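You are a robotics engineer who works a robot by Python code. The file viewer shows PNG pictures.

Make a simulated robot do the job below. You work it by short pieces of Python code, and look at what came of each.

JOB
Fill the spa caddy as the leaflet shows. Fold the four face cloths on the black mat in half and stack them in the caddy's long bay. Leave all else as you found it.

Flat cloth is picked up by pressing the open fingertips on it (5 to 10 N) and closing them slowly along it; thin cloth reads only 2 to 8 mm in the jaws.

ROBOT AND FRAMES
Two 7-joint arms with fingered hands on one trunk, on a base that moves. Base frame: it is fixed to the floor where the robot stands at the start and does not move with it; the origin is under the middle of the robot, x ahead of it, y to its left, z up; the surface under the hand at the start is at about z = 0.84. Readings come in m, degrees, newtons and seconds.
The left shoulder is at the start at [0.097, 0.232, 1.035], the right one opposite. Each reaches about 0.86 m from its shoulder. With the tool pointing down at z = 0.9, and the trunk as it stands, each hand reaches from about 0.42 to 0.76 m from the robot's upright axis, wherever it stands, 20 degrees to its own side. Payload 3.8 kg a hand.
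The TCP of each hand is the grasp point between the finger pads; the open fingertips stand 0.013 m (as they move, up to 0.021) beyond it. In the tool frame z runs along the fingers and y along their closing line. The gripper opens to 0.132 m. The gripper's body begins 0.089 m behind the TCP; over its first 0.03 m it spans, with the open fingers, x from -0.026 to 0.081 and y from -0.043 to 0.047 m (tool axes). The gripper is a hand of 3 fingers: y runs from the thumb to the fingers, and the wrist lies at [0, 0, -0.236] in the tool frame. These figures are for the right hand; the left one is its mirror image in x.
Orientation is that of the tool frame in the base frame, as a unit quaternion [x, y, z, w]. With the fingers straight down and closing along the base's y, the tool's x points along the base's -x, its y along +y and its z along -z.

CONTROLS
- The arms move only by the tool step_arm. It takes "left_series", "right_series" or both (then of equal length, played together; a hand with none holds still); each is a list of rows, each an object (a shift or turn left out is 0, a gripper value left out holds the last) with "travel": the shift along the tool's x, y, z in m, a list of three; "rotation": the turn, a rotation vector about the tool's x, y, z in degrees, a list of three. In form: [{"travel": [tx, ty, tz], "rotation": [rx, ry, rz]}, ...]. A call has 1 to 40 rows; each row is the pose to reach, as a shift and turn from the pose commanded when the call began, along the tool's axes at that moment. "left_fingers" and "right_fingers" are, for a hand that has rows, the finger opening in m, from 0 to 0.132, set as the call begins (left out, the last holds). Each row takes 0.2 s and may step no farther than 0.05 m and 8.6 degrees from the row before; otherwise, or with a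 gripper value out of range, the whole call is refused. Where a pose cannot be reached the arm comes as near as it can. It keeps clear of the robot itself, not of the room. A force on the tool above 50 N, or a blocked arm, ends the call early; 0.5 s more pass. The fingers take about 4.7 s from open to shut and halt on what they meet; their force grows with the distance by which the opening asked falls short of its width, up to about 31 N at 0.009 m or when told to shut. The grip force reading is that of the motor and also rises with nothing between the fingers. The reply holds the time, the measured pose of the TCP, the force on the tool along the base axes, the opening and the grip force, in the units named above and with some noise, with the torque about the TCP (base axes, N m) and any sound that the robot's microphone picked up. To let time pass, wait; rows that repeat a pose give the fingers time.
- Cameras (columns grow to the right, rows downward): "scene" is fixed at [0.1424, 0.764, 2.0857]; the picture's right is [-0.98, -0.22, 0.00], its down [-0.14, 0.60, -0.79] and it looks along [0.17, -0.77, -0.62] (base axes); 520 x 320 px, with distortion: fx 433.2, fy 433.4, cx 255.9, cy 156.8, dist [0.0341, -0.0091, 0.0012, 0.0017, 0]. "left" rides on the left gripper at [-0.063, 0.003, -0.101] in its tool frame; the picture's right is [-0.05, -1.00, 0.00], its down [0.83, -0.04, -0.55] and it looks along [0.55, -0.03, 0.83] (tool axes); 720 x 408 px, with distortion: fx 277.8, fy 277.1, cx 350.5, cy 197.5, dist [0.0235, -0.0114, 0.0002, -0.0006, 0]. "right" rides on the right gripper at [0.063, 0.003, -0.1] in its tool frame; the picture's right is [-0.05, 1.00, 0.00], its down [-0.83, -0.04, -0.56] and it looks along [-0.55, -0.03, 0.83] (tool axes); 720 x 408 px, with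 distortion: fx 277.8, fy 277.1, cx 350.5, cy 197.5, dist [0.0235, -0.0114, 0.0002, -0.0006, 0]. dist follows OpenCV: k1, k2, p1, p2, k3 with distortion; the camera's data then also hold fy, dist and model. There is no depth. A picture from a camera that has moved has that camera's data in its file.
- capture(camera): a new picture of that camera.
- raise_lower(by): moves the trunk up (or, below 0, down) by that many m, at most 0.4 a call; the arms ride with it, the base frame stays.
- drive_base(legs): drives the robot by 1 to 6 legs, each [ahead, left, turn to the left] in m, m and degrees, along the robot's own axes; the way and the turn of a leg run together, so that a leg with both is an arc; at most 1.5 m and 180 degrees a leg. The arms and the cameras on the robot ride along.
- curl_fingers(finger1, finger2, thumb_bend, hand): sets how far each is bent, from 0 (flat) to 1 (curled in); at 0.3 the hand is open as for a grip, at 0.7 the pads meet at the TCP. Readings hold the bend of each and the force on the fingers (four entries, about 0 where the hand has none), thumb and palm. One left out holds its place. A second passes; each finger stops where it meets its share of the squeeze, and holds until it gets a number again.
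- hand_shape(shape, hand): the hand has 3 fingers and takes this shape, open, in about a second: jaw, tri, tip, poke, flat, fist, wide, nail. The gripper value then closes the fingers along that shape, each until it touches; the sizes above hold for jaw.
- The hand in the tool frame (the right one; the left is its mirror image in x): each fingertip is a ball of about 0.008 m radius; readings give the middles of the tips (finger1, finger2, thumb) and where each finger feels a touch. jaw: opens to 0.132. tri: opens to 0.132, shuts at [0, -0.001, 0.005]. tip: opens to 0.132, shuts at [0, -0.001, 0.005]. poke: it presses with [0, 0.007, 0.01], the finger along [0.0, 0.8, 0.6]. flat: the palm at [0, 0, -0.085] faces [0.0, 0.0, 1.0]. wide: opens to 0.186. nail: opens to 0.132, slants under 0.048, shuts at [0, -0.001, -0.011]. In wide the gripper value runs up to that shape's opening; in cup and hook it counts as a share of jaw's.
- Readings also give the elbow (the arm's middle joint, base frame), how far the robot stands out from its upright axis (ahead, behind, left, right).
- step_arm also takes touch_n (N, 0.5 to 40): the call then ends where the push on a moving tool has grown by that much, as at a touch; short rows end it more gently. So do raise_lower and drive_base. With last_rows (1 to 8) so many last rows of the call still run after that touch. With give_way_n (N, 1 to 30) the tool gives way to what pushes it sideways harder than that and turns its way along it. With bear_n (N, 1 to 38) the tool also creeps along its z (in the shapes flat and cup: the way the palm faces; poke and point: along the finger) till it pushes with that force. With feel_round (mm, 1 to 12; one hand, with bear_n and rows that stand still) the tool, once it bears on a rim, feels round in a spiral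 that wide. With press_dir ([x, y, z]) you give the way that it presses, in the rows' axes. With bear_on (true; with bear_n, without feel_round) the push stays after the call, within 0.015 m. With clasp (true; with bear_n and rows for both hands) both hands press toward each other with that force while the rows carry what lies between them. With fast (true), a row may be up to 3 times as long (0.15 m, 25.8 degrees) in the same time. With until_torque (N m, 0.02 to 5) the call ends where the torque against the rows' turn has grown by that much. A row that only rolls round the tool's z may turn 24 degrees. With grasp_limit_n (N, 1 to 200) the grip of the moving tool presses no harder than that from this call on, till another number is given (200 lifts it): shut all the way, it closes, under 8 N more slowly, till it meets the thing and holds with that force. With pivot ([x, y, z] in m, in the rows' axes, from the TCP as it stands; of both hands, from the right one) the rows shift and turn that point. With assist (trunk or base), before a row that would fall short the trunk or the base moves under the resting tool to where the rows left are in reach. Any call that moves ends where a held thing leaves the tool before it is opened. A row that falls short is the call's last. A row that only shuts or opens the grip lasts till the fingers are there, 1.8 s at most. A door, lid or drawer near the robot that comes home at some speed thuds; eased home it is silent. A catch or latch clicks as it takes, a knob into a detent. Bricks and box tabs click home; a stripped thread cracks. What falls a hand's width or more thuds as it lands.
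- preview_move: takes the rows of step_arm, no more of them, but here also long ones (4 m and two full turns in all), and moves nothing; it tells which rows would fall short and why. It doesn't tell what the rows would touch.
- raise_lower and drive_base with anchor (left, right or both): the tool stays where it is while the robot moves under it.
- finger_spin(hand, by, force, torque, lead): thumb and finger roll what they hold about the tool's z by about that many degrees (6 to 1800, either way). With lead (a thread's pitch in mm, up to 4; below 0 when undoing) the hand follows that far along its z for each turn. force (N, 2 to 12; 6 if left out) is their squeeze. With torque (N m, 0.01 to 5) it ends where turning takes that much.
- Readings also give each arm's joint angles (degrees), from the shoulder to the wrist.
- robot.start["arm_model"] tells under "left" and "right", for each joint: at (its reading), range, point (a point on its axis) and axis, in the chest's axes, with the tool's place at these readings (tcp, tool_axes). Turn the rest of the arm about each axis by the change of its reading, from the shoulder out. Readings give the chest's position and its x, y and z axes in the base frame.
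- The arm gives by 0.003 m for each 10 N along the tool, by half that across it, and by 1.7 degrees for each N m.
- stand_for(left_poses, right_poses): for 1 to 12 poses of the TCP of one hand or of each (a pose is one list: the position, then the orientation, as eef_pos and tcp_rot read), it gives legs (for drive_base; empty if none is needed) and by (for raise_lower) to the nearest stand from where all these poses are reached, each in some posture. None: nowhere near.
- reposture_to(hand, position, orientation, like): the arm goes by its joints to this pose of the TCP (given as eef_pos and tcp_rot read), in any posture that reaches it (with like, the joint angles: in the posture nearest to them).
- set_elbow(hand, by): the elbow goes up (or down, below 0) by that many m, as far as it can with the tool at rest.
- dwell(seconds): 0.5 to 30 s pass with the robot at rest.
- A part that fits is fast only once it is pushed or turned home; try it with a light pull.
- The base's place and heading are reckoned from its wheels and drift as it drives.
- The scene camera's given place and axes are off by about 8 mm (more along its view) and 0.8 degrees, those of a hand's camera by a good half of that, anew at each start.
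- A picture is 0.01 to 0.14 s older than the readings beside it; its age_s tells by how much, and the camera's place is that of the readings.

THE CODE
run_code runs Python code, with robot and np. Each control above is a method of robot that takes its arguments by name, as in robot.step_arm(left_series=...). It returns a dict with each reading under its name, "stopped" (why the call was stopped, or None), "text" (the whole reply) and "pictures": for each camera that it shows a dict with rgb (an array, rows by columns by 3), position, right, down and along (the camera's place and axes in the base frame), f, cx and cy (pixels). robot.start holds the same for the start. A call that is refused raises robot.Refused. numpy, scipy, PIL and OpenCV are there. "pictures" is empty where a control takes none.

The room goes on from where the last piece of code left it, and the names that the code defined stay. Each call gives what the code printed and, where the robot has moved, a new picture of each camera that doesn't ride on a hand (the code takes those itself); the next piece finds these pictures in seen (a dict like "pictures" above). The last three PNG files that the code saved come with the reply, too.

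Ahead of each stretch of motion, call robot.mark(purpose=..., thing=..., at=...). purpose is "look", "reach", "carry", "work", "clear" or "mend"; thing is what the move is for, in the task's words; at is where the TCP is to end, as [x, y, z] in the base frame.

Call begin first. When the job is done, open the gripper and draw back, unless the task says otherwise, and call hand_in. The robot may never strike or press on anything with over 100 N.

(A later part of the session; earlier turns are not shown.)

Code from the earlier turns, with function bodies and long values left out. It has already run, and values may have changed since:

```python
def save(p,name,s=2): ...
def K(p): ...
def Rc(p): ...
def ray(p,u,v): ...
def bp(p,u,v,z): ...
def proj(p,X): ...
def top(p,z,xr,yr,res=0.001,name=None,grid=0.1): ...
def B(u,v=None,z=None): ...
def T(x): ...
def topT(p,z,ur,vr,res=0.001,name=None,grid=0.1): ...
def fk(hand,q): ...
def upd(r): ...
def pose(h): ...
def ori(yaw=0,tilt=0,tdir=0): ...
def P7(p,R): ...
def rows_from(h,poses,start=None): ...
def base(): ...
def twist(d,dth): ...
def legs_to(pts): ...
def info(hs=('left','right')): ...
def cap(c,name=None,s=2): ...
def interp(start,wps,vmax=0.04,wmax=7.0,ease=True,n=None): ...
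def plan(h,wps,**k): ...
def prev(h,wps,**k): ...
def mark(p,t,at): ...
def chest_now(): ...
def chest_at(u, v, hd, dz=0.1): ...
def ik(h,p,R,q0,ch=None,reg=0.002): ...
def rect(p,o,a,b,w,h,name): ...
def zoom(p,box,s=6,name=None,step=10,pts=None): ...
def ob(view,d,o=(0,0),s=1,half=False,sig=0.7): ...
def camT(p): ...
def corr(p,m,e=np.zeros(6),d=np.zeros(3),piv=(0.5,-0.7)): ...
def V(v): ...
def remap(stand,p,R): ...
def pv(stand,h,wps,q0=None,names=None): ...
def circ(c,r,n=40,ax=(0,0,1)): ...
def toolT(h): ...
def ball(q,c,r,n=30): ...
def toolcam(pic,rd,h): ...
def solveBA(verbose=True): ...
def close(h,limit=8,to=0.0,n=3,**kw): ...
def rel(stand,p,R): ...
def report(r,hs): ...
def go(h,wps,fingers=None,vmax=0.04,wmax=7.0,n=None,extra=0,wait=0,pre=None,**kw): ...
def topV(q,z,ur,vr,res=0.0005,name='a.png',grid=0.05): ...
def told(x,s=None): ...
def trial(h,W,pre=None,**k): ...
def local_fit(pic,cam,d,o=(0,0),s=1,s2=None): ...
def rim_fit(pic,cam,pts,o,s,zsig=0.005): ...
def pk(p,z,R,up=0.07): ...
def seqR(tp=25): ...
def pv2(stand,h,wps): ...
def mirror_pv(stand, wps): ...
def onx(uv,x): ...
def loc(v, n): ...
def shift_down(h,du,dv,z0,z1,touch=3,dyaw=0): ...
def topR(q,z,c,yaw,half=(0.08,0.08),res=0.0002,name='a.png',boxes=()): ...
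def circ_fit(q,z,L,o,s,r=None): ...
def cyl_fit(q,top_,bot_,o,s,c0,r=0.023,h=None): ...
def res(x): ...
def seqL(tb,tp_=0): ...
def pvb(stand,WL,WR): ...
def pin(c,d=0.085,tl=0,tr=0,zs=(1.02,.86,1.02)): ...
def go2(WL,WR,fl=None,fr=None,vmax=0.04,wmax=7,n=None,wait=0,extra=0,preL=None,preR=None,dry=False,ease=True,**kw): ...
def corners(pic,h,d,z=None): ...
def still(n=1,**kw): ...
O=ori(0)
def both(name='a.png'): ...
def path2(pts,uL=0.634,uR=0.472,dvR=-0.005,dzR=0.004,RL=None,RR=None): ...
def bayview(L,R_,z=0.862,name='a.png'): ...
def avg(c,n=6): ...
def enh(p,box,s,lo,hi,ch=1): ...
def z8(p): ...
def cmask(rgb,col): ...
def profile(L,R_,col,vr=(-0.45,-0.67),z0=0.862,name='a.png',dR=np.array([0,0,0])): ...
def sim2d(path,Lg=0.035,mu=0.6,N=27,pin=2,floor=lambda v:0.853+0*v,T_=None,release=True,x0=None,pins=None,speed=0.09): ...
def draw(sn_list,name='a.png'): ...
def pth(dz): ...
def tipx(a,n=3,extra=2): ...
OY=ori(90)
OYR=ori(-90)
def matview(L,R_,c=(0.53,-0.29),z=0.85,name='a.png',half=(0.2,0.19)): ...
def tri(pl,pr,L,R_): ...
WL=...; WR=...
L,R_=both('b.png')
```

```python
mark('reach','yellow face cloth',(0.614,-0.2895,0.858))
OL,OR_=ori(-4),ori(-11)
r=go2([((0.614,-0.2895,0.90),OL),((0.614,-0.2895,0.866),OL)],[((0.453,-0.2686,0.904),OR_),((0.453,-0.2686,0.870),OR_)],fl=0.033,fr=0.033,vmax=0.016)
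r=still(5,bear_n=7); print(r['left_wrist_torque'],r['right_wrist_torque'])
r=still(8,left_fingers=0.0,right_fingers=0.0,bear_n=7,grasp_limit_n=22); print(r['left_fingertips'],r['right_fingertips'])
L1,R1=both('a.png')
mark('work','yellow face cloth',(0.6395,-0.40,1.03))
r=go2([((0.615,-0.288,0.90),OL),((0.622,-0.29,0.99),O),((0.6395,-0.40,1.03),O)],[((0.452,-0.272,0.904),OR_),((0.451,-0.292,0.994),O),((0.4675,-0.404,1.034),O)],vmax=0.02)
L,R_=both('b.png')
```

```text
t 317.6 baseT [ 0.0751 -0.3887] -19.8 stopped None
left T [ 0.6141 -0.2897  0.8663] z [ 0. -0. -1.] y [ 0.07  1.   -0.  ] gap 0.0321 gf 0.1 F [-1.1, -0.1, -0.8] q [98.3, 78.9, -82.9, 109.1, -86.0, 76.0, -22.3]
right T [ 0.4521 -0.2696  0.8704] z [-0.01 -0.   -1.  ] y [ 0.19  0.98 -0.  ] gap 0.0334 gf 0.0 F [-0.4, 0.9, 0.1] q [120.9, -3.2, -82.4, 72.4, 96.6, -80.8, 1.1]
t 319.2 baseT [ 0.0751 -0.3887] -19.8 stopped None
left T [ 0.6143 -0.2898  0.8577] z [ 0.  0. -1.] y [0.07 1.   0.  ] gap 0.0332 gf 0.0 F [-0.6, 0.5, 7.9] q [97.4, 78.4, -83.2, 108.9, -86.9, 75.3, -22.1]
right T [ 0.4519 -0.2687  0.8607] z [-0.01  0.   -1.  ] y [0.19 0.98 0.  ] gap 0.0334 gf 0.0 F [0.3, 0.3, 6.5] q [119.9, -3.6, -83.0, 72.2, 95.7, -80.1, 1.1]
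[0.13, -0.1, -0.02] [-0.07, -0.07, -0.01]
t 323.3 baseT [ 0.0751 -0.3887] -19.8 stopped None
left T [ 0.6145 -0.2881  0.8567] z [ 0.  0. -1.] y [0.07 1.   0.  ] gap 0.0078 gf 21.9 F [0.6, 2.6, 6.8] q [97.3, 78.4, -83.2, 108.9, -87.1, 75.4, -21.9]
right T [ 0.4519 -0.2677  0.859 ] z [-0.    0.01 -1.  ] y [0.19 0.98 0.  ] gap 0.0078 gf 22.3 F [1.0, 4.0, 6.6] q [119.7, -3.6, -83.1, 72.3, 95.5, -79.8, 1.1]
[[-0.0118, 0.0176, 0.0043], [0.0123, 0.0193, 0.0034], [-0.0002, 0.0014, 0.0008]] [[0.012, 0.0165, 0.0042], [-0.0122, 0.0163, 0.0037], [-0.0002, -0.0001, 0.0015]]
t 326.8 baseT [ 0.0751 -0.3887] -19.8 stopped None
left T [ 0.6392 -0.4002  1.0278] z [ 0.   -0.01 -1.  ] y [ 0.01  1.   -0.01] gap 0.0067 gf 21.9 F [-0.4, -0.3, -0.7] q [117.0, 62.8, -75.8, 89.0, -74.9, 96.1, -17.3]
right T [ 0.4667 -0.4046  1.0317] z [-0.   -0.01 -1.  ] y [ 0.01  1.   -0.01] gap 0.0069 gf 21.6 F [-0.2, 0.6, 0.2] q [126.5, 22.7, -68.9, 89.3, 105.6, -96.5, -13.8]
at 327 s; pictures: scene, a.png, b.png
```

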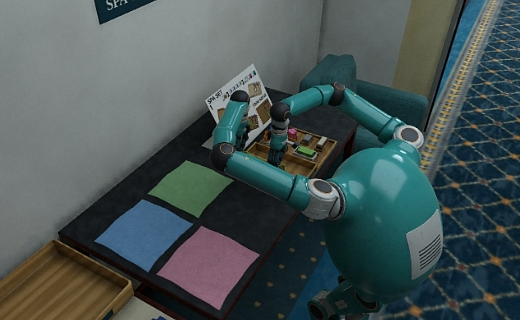

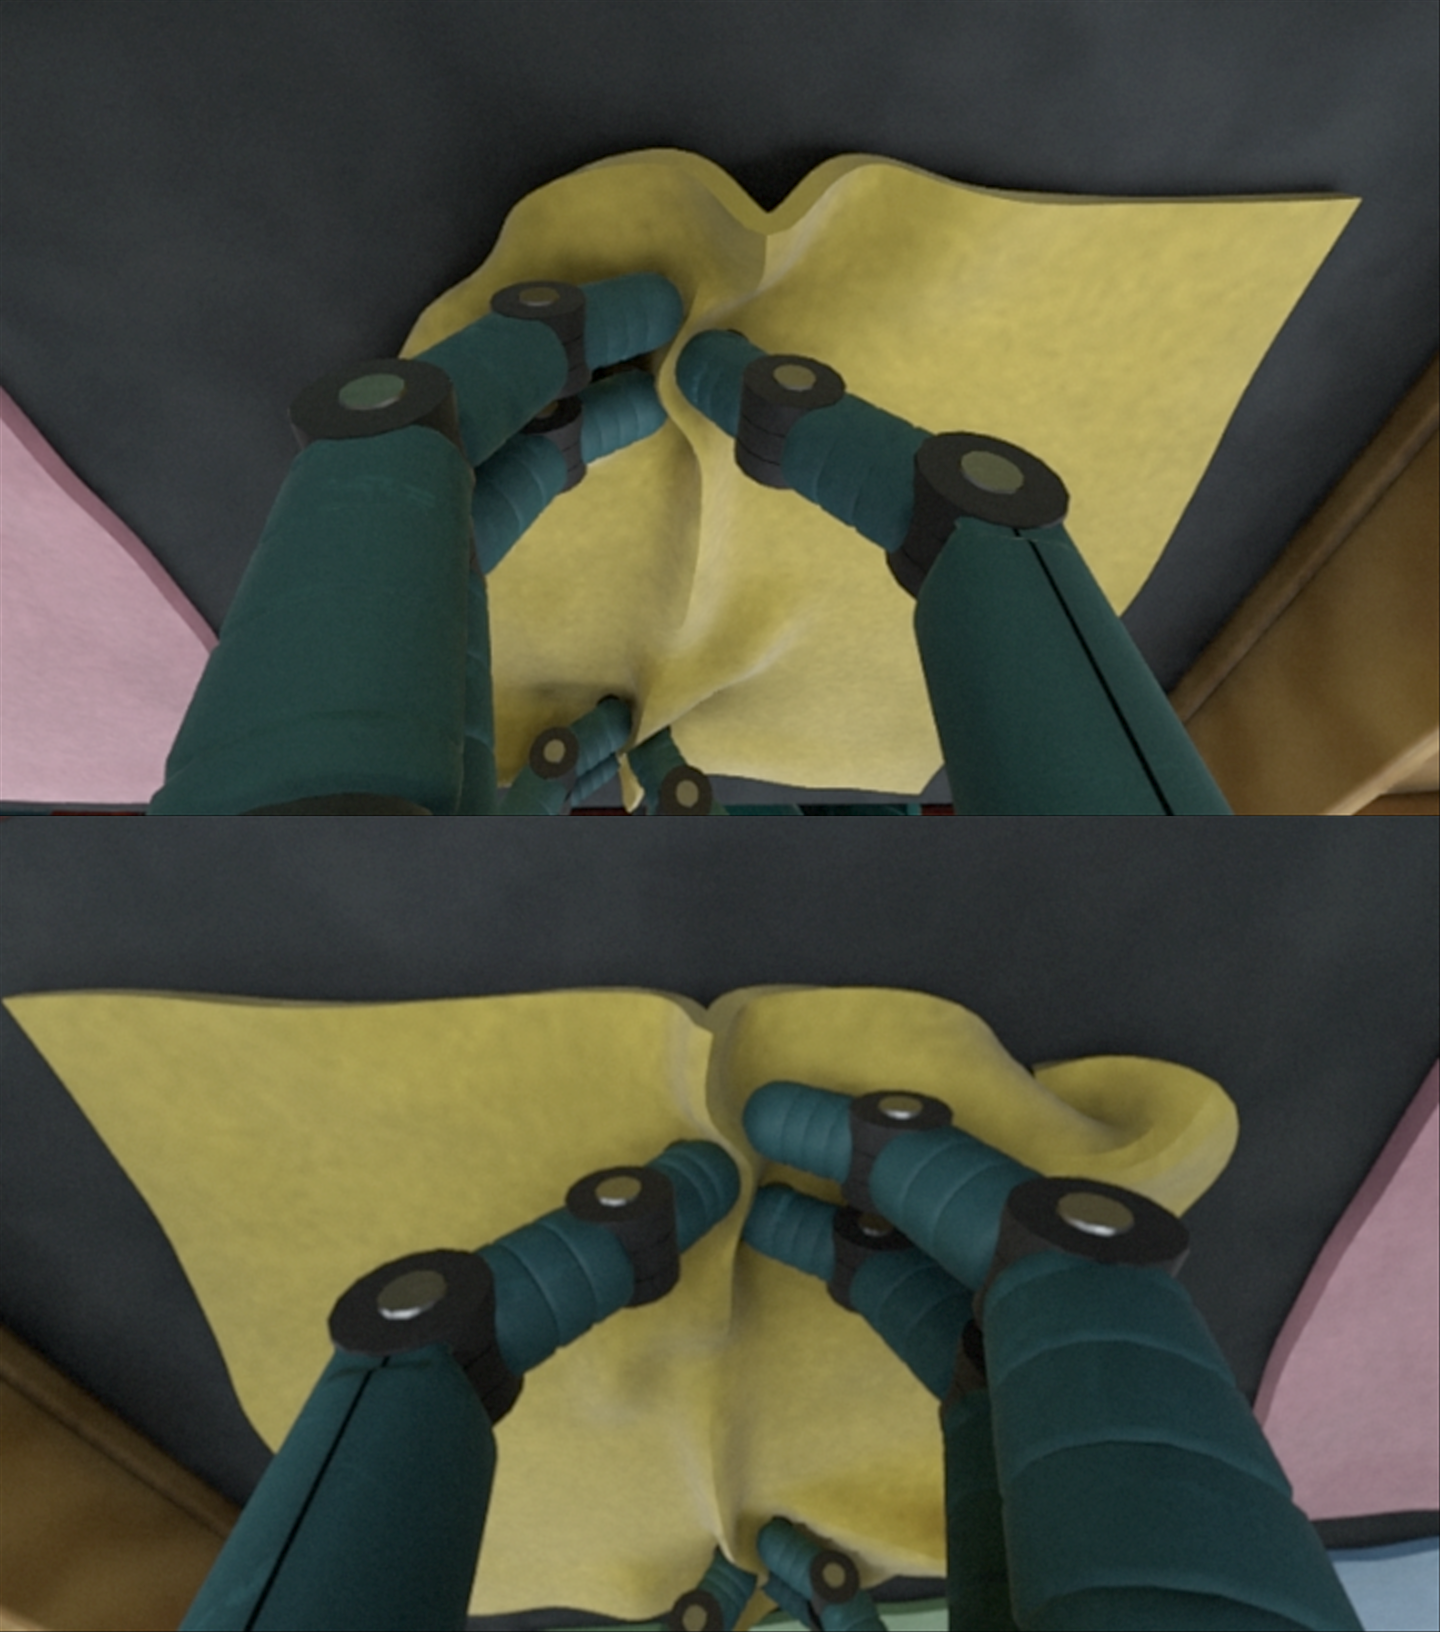

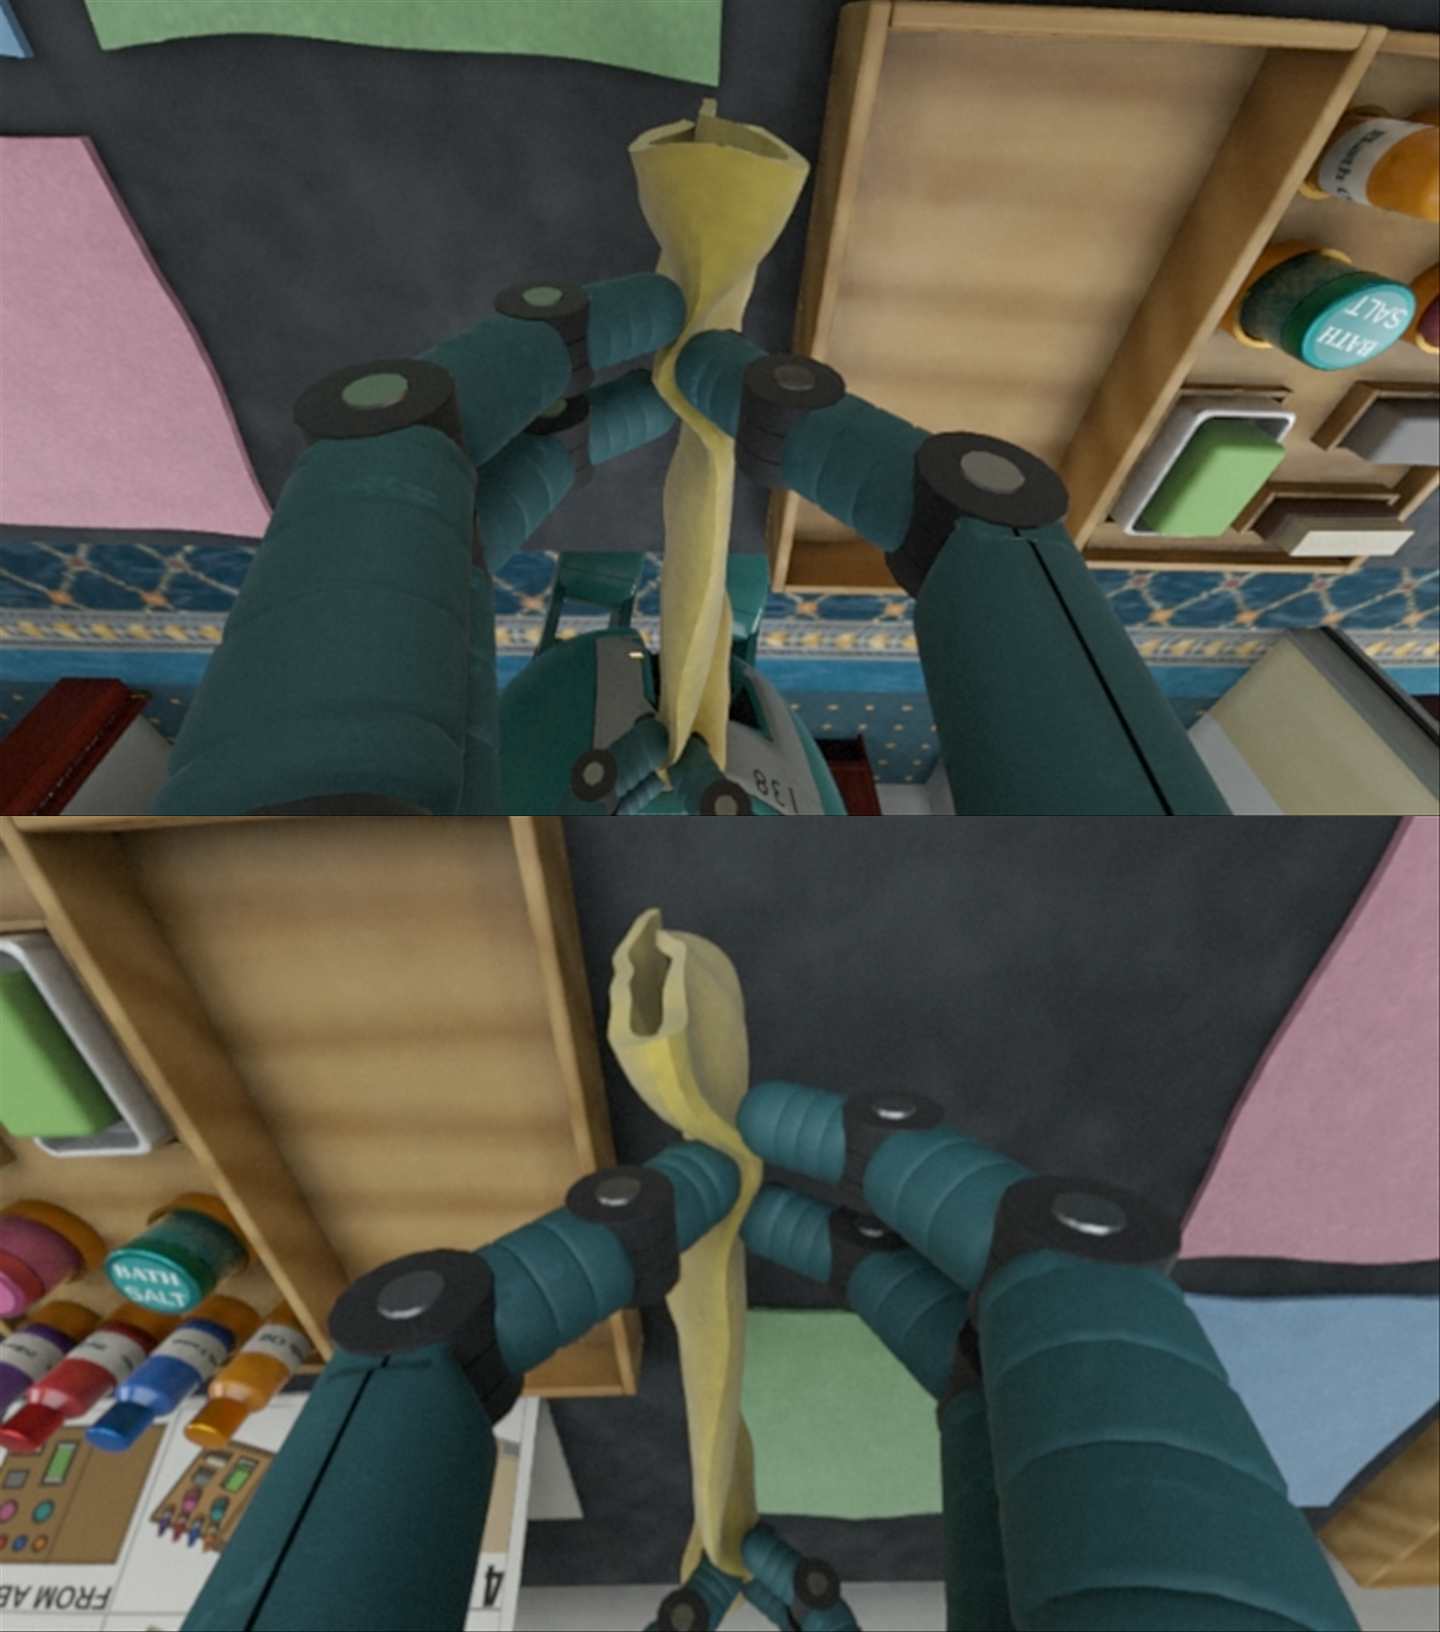

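```python
mark('carry','yellow face cloth',(0.6395,-0.59,0.888))
UL,UR=0.6395,0.4675
WL,WR=path2([(-0.435,0.985),(-0.50,0.947),(-0.562,0.918)],uL=UL,uR=UR)
r=go2(WL,WR,vmax=0.016)
La=avg('left'); Ra=avg('right'); L,R_=both('b.png'); bayview(L,R_)
```

```text
t 330.9 baseT [ 0.0751 -0.3887] -19.8 stopped None
left T [ 0.6399 -0.562   0.9169] z [-0. -0. -1.] y [-0.  1. -0.] gap 0.0067 gf 22.2 F [-0.4, -0.3, -0.3] q [112.7, 32.5, -80.2, 62.5, -82.7, 87.7, -15.9]
right T [ 0.4679 -0.567   0.9222] z [ 0. -0. -1.] y [-0.  1. -0.] gap 0.0069 gf 22.0 F [-0.5, 0.9, 0.4] q [109.3, 46.2, -75.1, 108.1, 95.2, -88.0, -24.4]
at 331 s; pictures: scene, b.png, a.png
```

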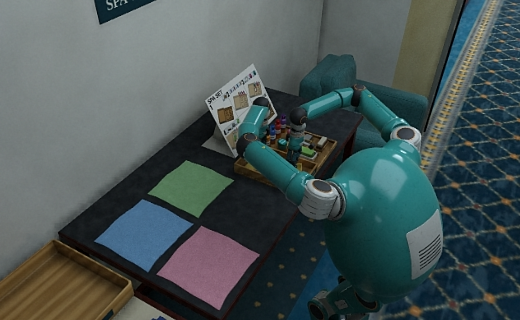

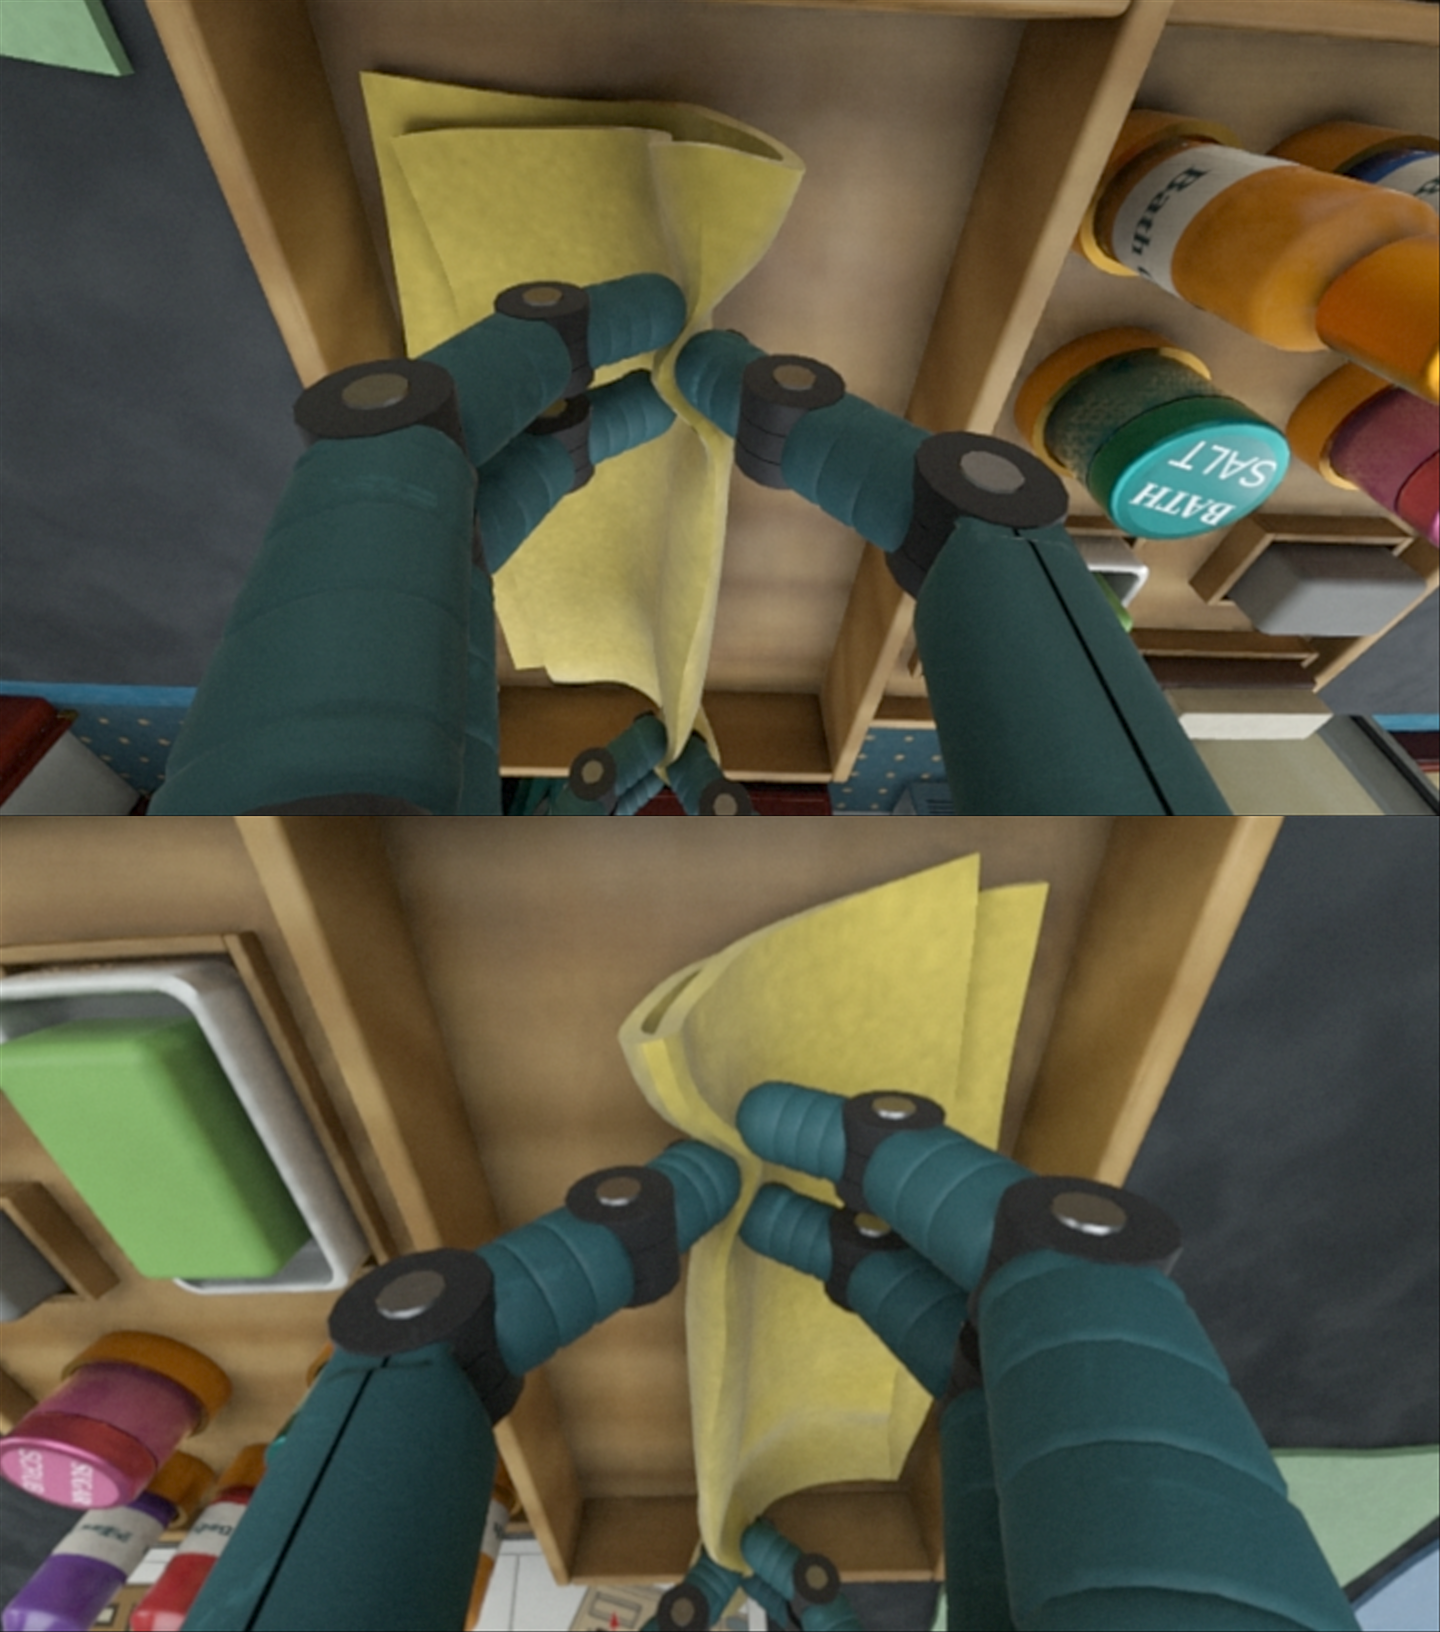

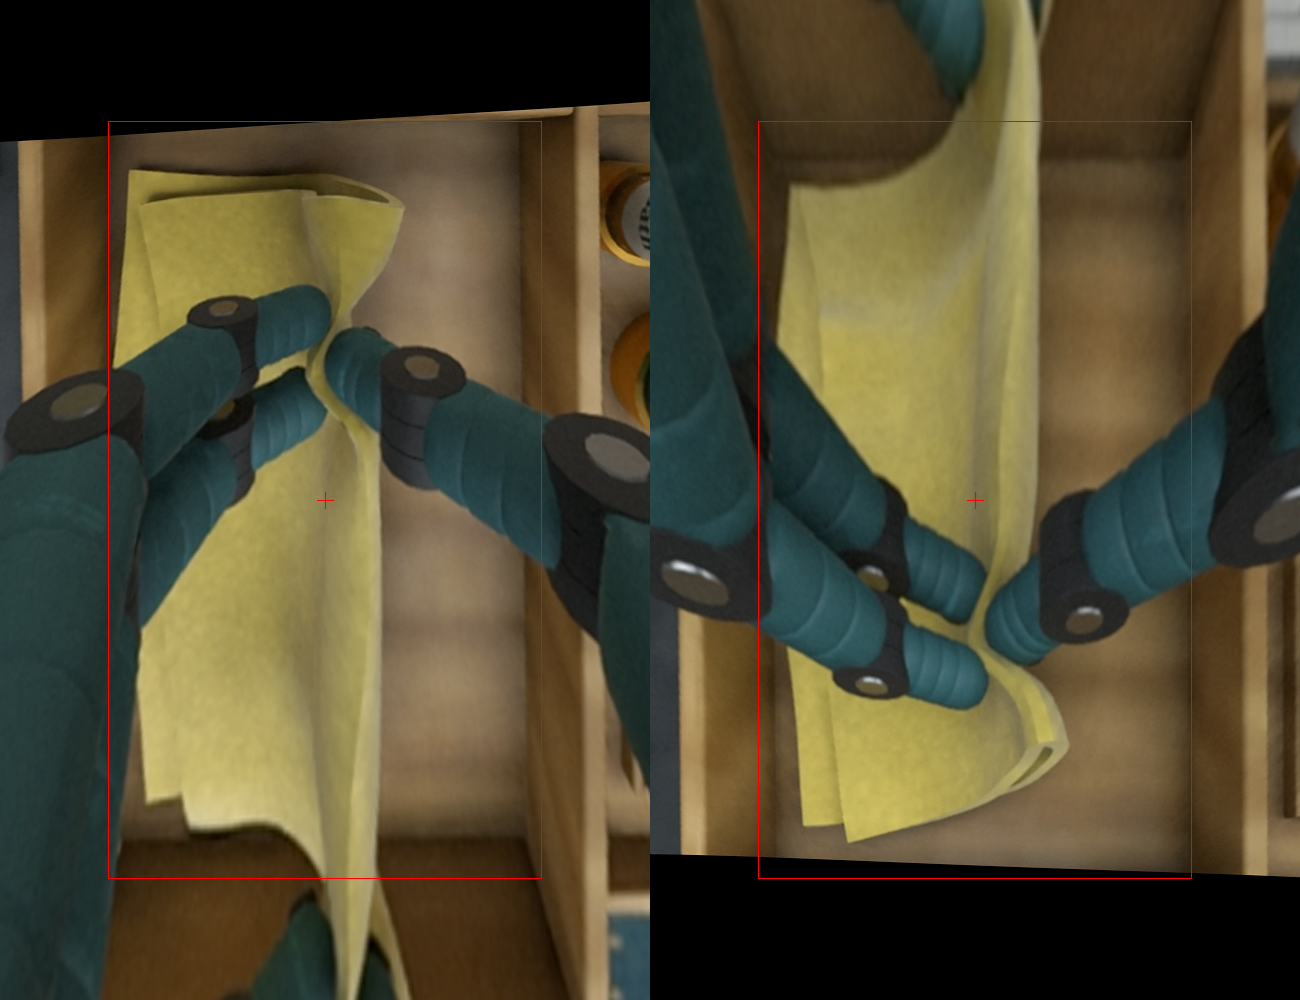

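```python
WL,WR=path2([(-0.58,0.902),(-0.593,0.886)],uL=UL,uR=UR)
r=go2(WL,WR,vmax=0.012)
mark('clear','yellow face cloth',(UL,-0.53,0.995))
WL,WR=path2([(-0.585,0.94),(-0.53,0.995)],uL=UL,uR=UR); pL,pR=path2([(-0.594,0.91)],uL=UL,uR=UR)
r=go2(WL,WR,fl=0.03,fr=0.03,wait=3,preL=pL,preR=pR,vmax=0.025)
La=avg('left'); Ra=avg('right'); L,R_=both('b.png'); bayview(L,R_); out=profile(La,Ra,'yellow',name='c.png')
```

```text
t 332.4 baseT [ 0.0751 -0.3887] -19.8 stopped None
left T [ 0.6399 -0.5926  0.8854] z [-0.  0. -1.] y [0. 1. 0.] gap 0.0067 gf 21.8 F [-0.6, -0.3, 0.0] q [111.4, 24.9, -81.2, 53.0, -84.2, 85.6, -18.8]
right T [ 0.4686 -0.5977  0.8901] z [ 0. -0. -1.] y [-0.  1. -0.] gap 0.0069 gf 22.1 F [-0.2, 0.8, 0.9] q [105.0, 49.7, -76.6, 109.0, 91.6, -85.6, -27.9]
t 335.8 baseT [ 0.0751 -0.3887] -19.8 stopped None
left T [ 0.6397 -0.5294  0.9959] z [ 0.  0. -1.] y [0. 1. 0.] gap 0.0315 gf 0.0 F [-0.7, -0.7, -0.5] q [118.8, 40.0, -78.5, 68.2, -78.1, 93.8, -15.9]
right T [ 0.4669 -0.5346  0.9995] z [-0.  0. -1.] y [0.01 1.   0.  ] gap 0.0296 gf 0.1 F [-0.3, 0.6, 0.3] q [117.6, 43.2, -70.6, 104.0, 103.7, -93.8, -21.9]
at 336 s; pictures: scene, b.png, a.png, c.png
```

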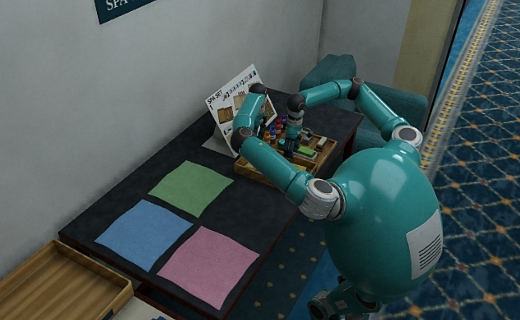

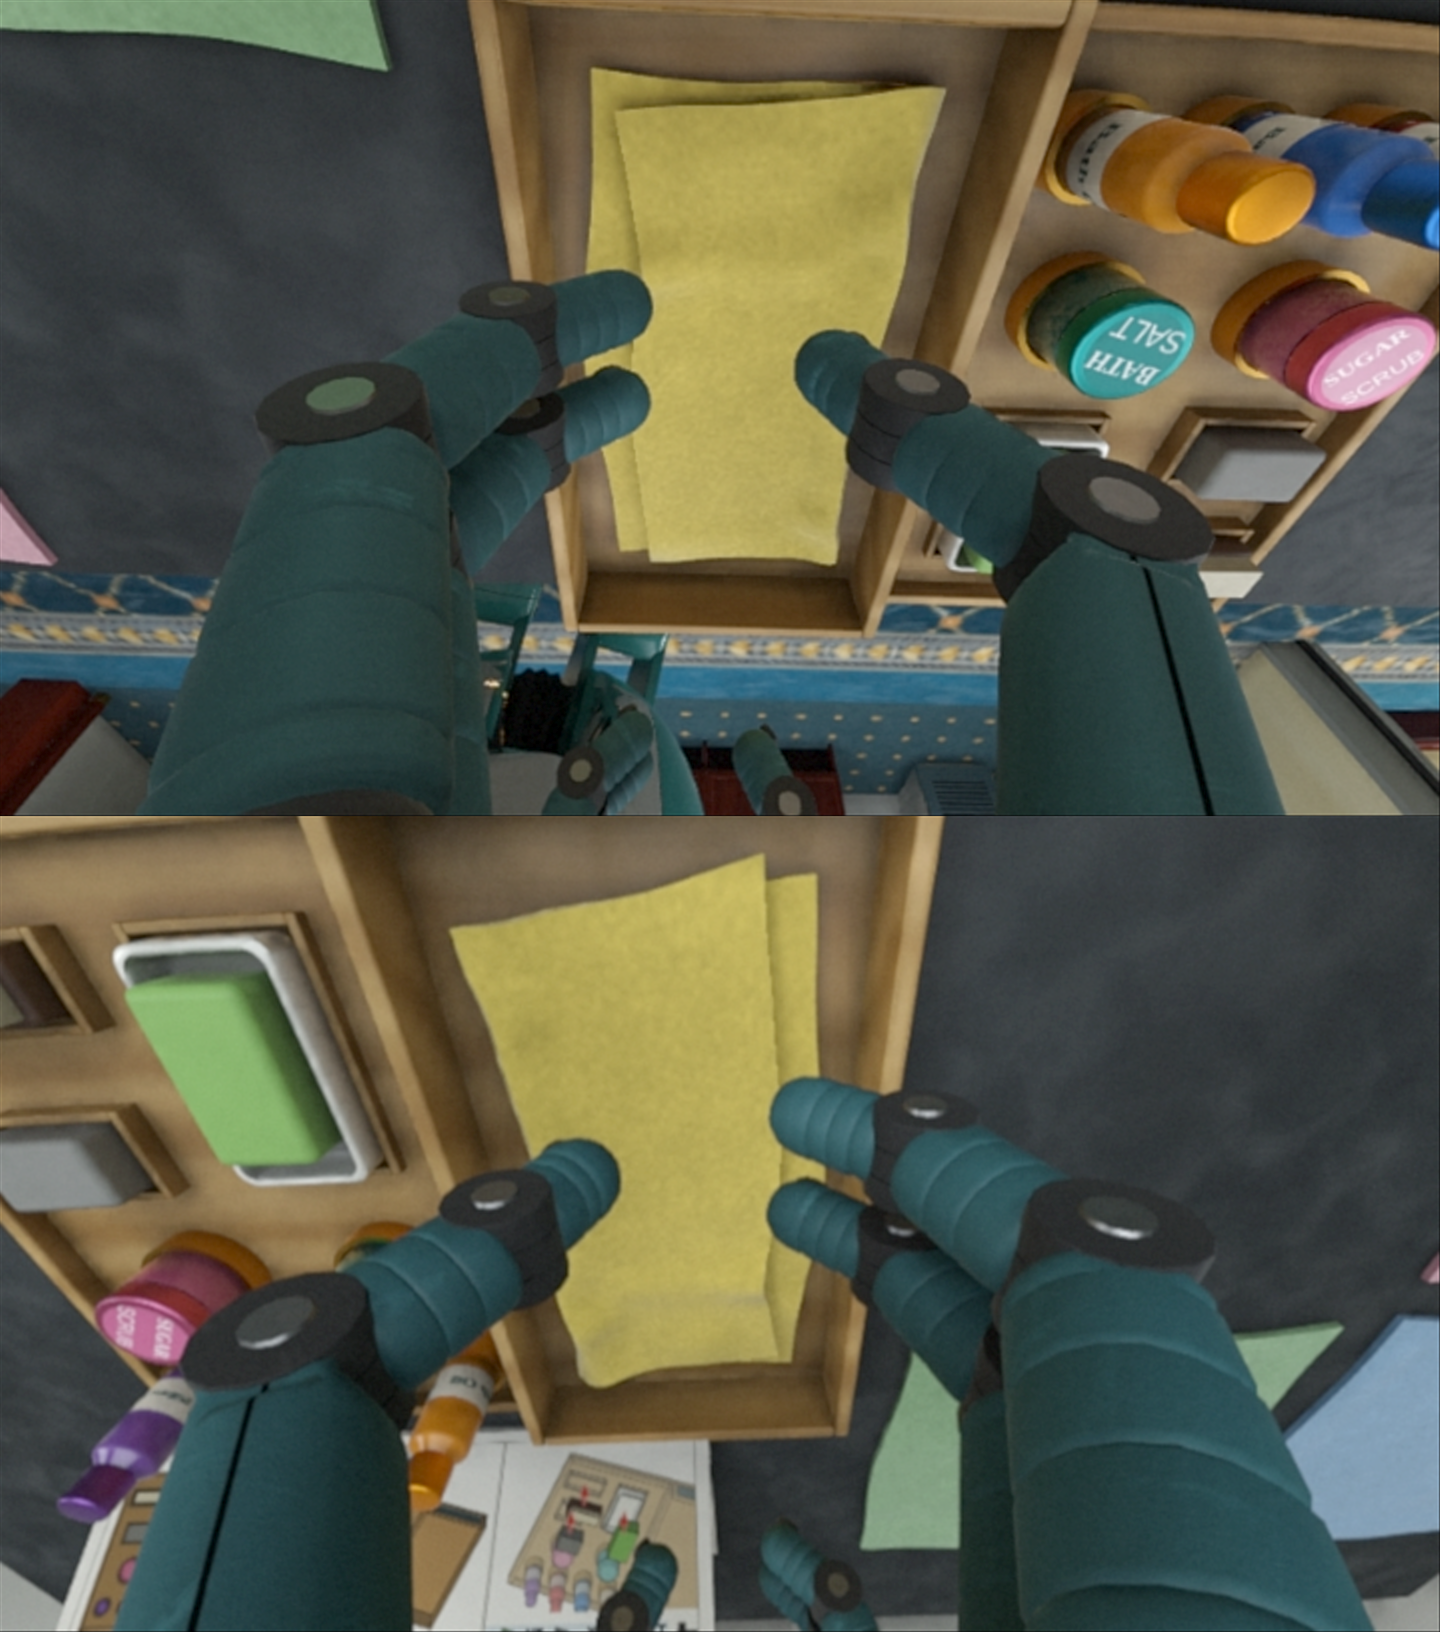

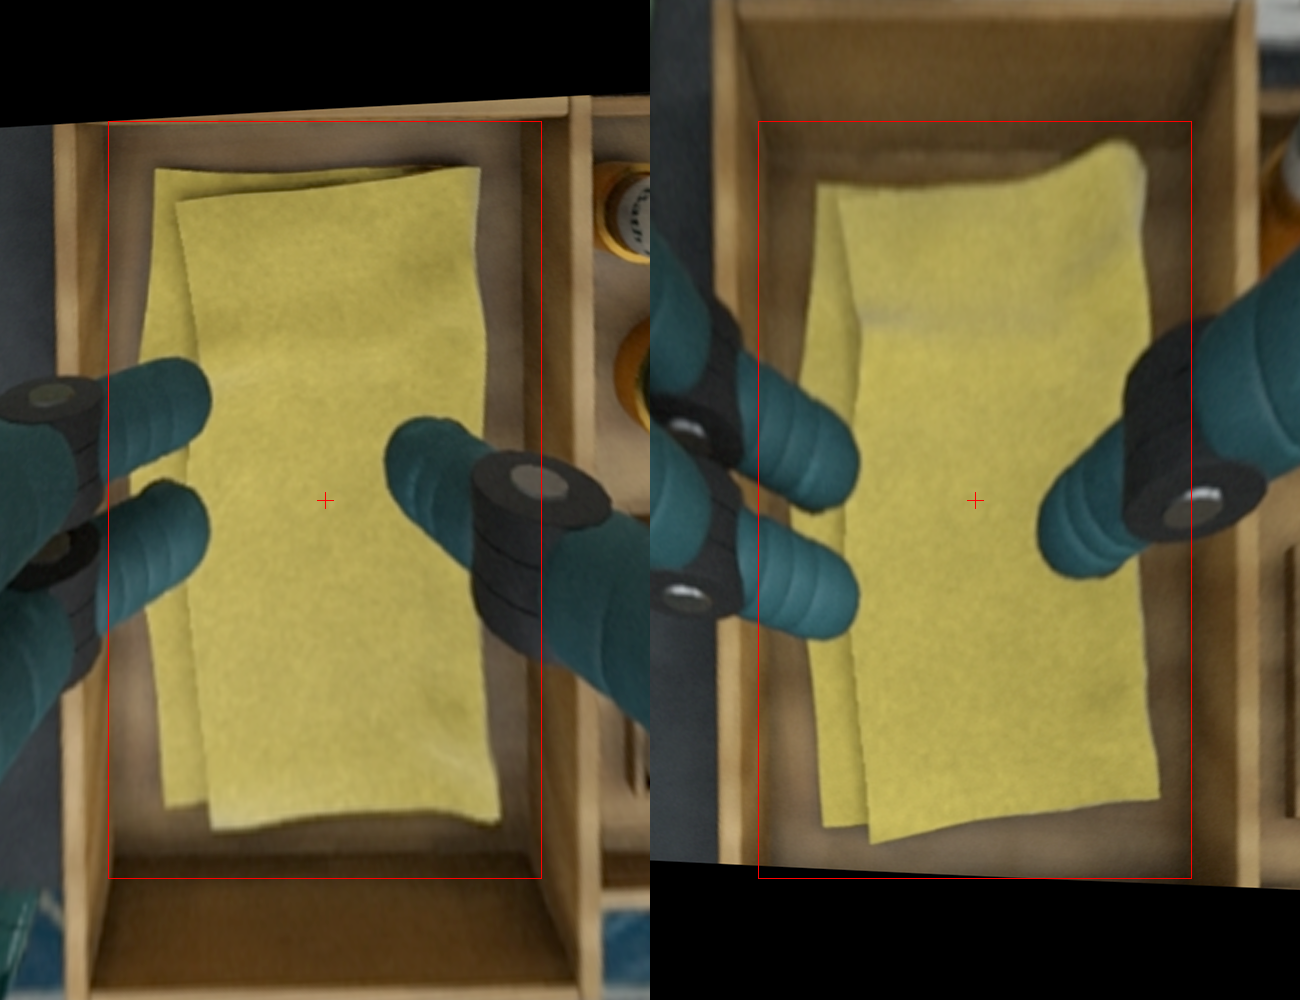

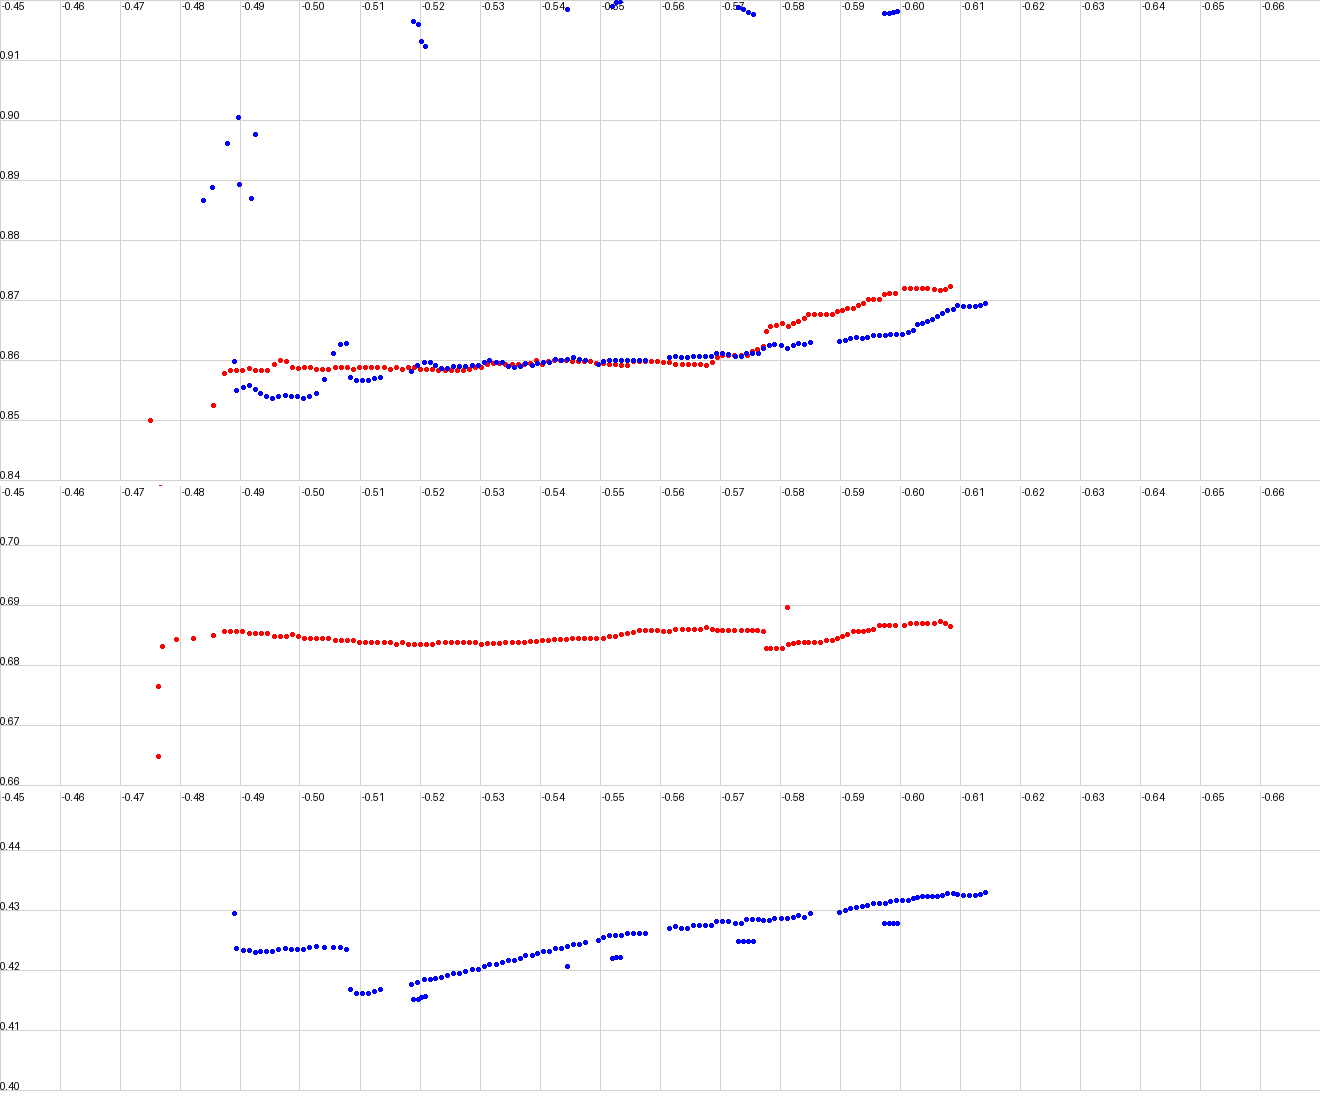

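```python
stp=(0.039,-0.01,-20)
WL,WR=path2([(0.018,0.96),(0.018,0.858),(0.0,0.99),(-0.03,1.03)],uL=0.603,uR=0.431)
t=pvb(stp,WL,WR); print(t); assert 'short' not in t
mark('reach','pink face cloth',(0.603,0.018,0.858))
r=upd(robot.drive_base(legs=legs_to([stp]))); report(r,['left','right'])
WL,WR=path2([(-0.04,0.99),(0.016,0.96)],uL=0.603,uR=0.431)
r=go2(WL,WR,fl=0.033,fr=0.033,vmax=0.035)
La=avg('left',3); Ra=avg('right',3); L,R_=both('b.png'); matview(L,R_,c=(0.517,0.013),half=(0.17,0.17))
```

```text
every row is in reach
t 339.5 baseT [ 0.0414 -0.005 ] -19.9 stopped None
left T [ 0.6024 -0.1463  0.9953] z [-0.  0. -1.] y [0. 1. 0.] gap 0.0315 gf 0.0 F [-0.5, -0.4, -0.3] q [118.8, 39.9, -78.5, 68.2, -78.1, 93.8, -15.8]
right T [ 0.4307 -0.1516  0.9988] z [-0.    0.01 -1.  ] y [0.01 1.   0.01] gap 0.0296 gf 0.1 F [-0.3, 0.8, 0.0] q [117.6, 43.2, -70.6, 104.0, 103.7, -93.8, -21.9]
t 341.5 baseT [ 0.0414 -0.0047] -19.9 stopped None
left T [0.6024 0.0173 0.9594] z [ 0.  0. -1.] y [0. 1. 0.] gap 0.0336 gf 0.0 F [-0.4, -0.7, -0.2] q [109.0, 67.5, -77.1, 96.3, -79.5, 89.5, -17.2]
right T [0.4304 0.0122 0.9636] z [ 0. -0. -1.] y [-0.  1. -0.] gap 0.0332 gf 0.1 F [0.0, 0.7, 0.4] q [122.5, 16.6, -74.1, 88.4, 100.2, -90.1, -11.8]
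at 341 s; pictures: scene, b.png, a.png
```

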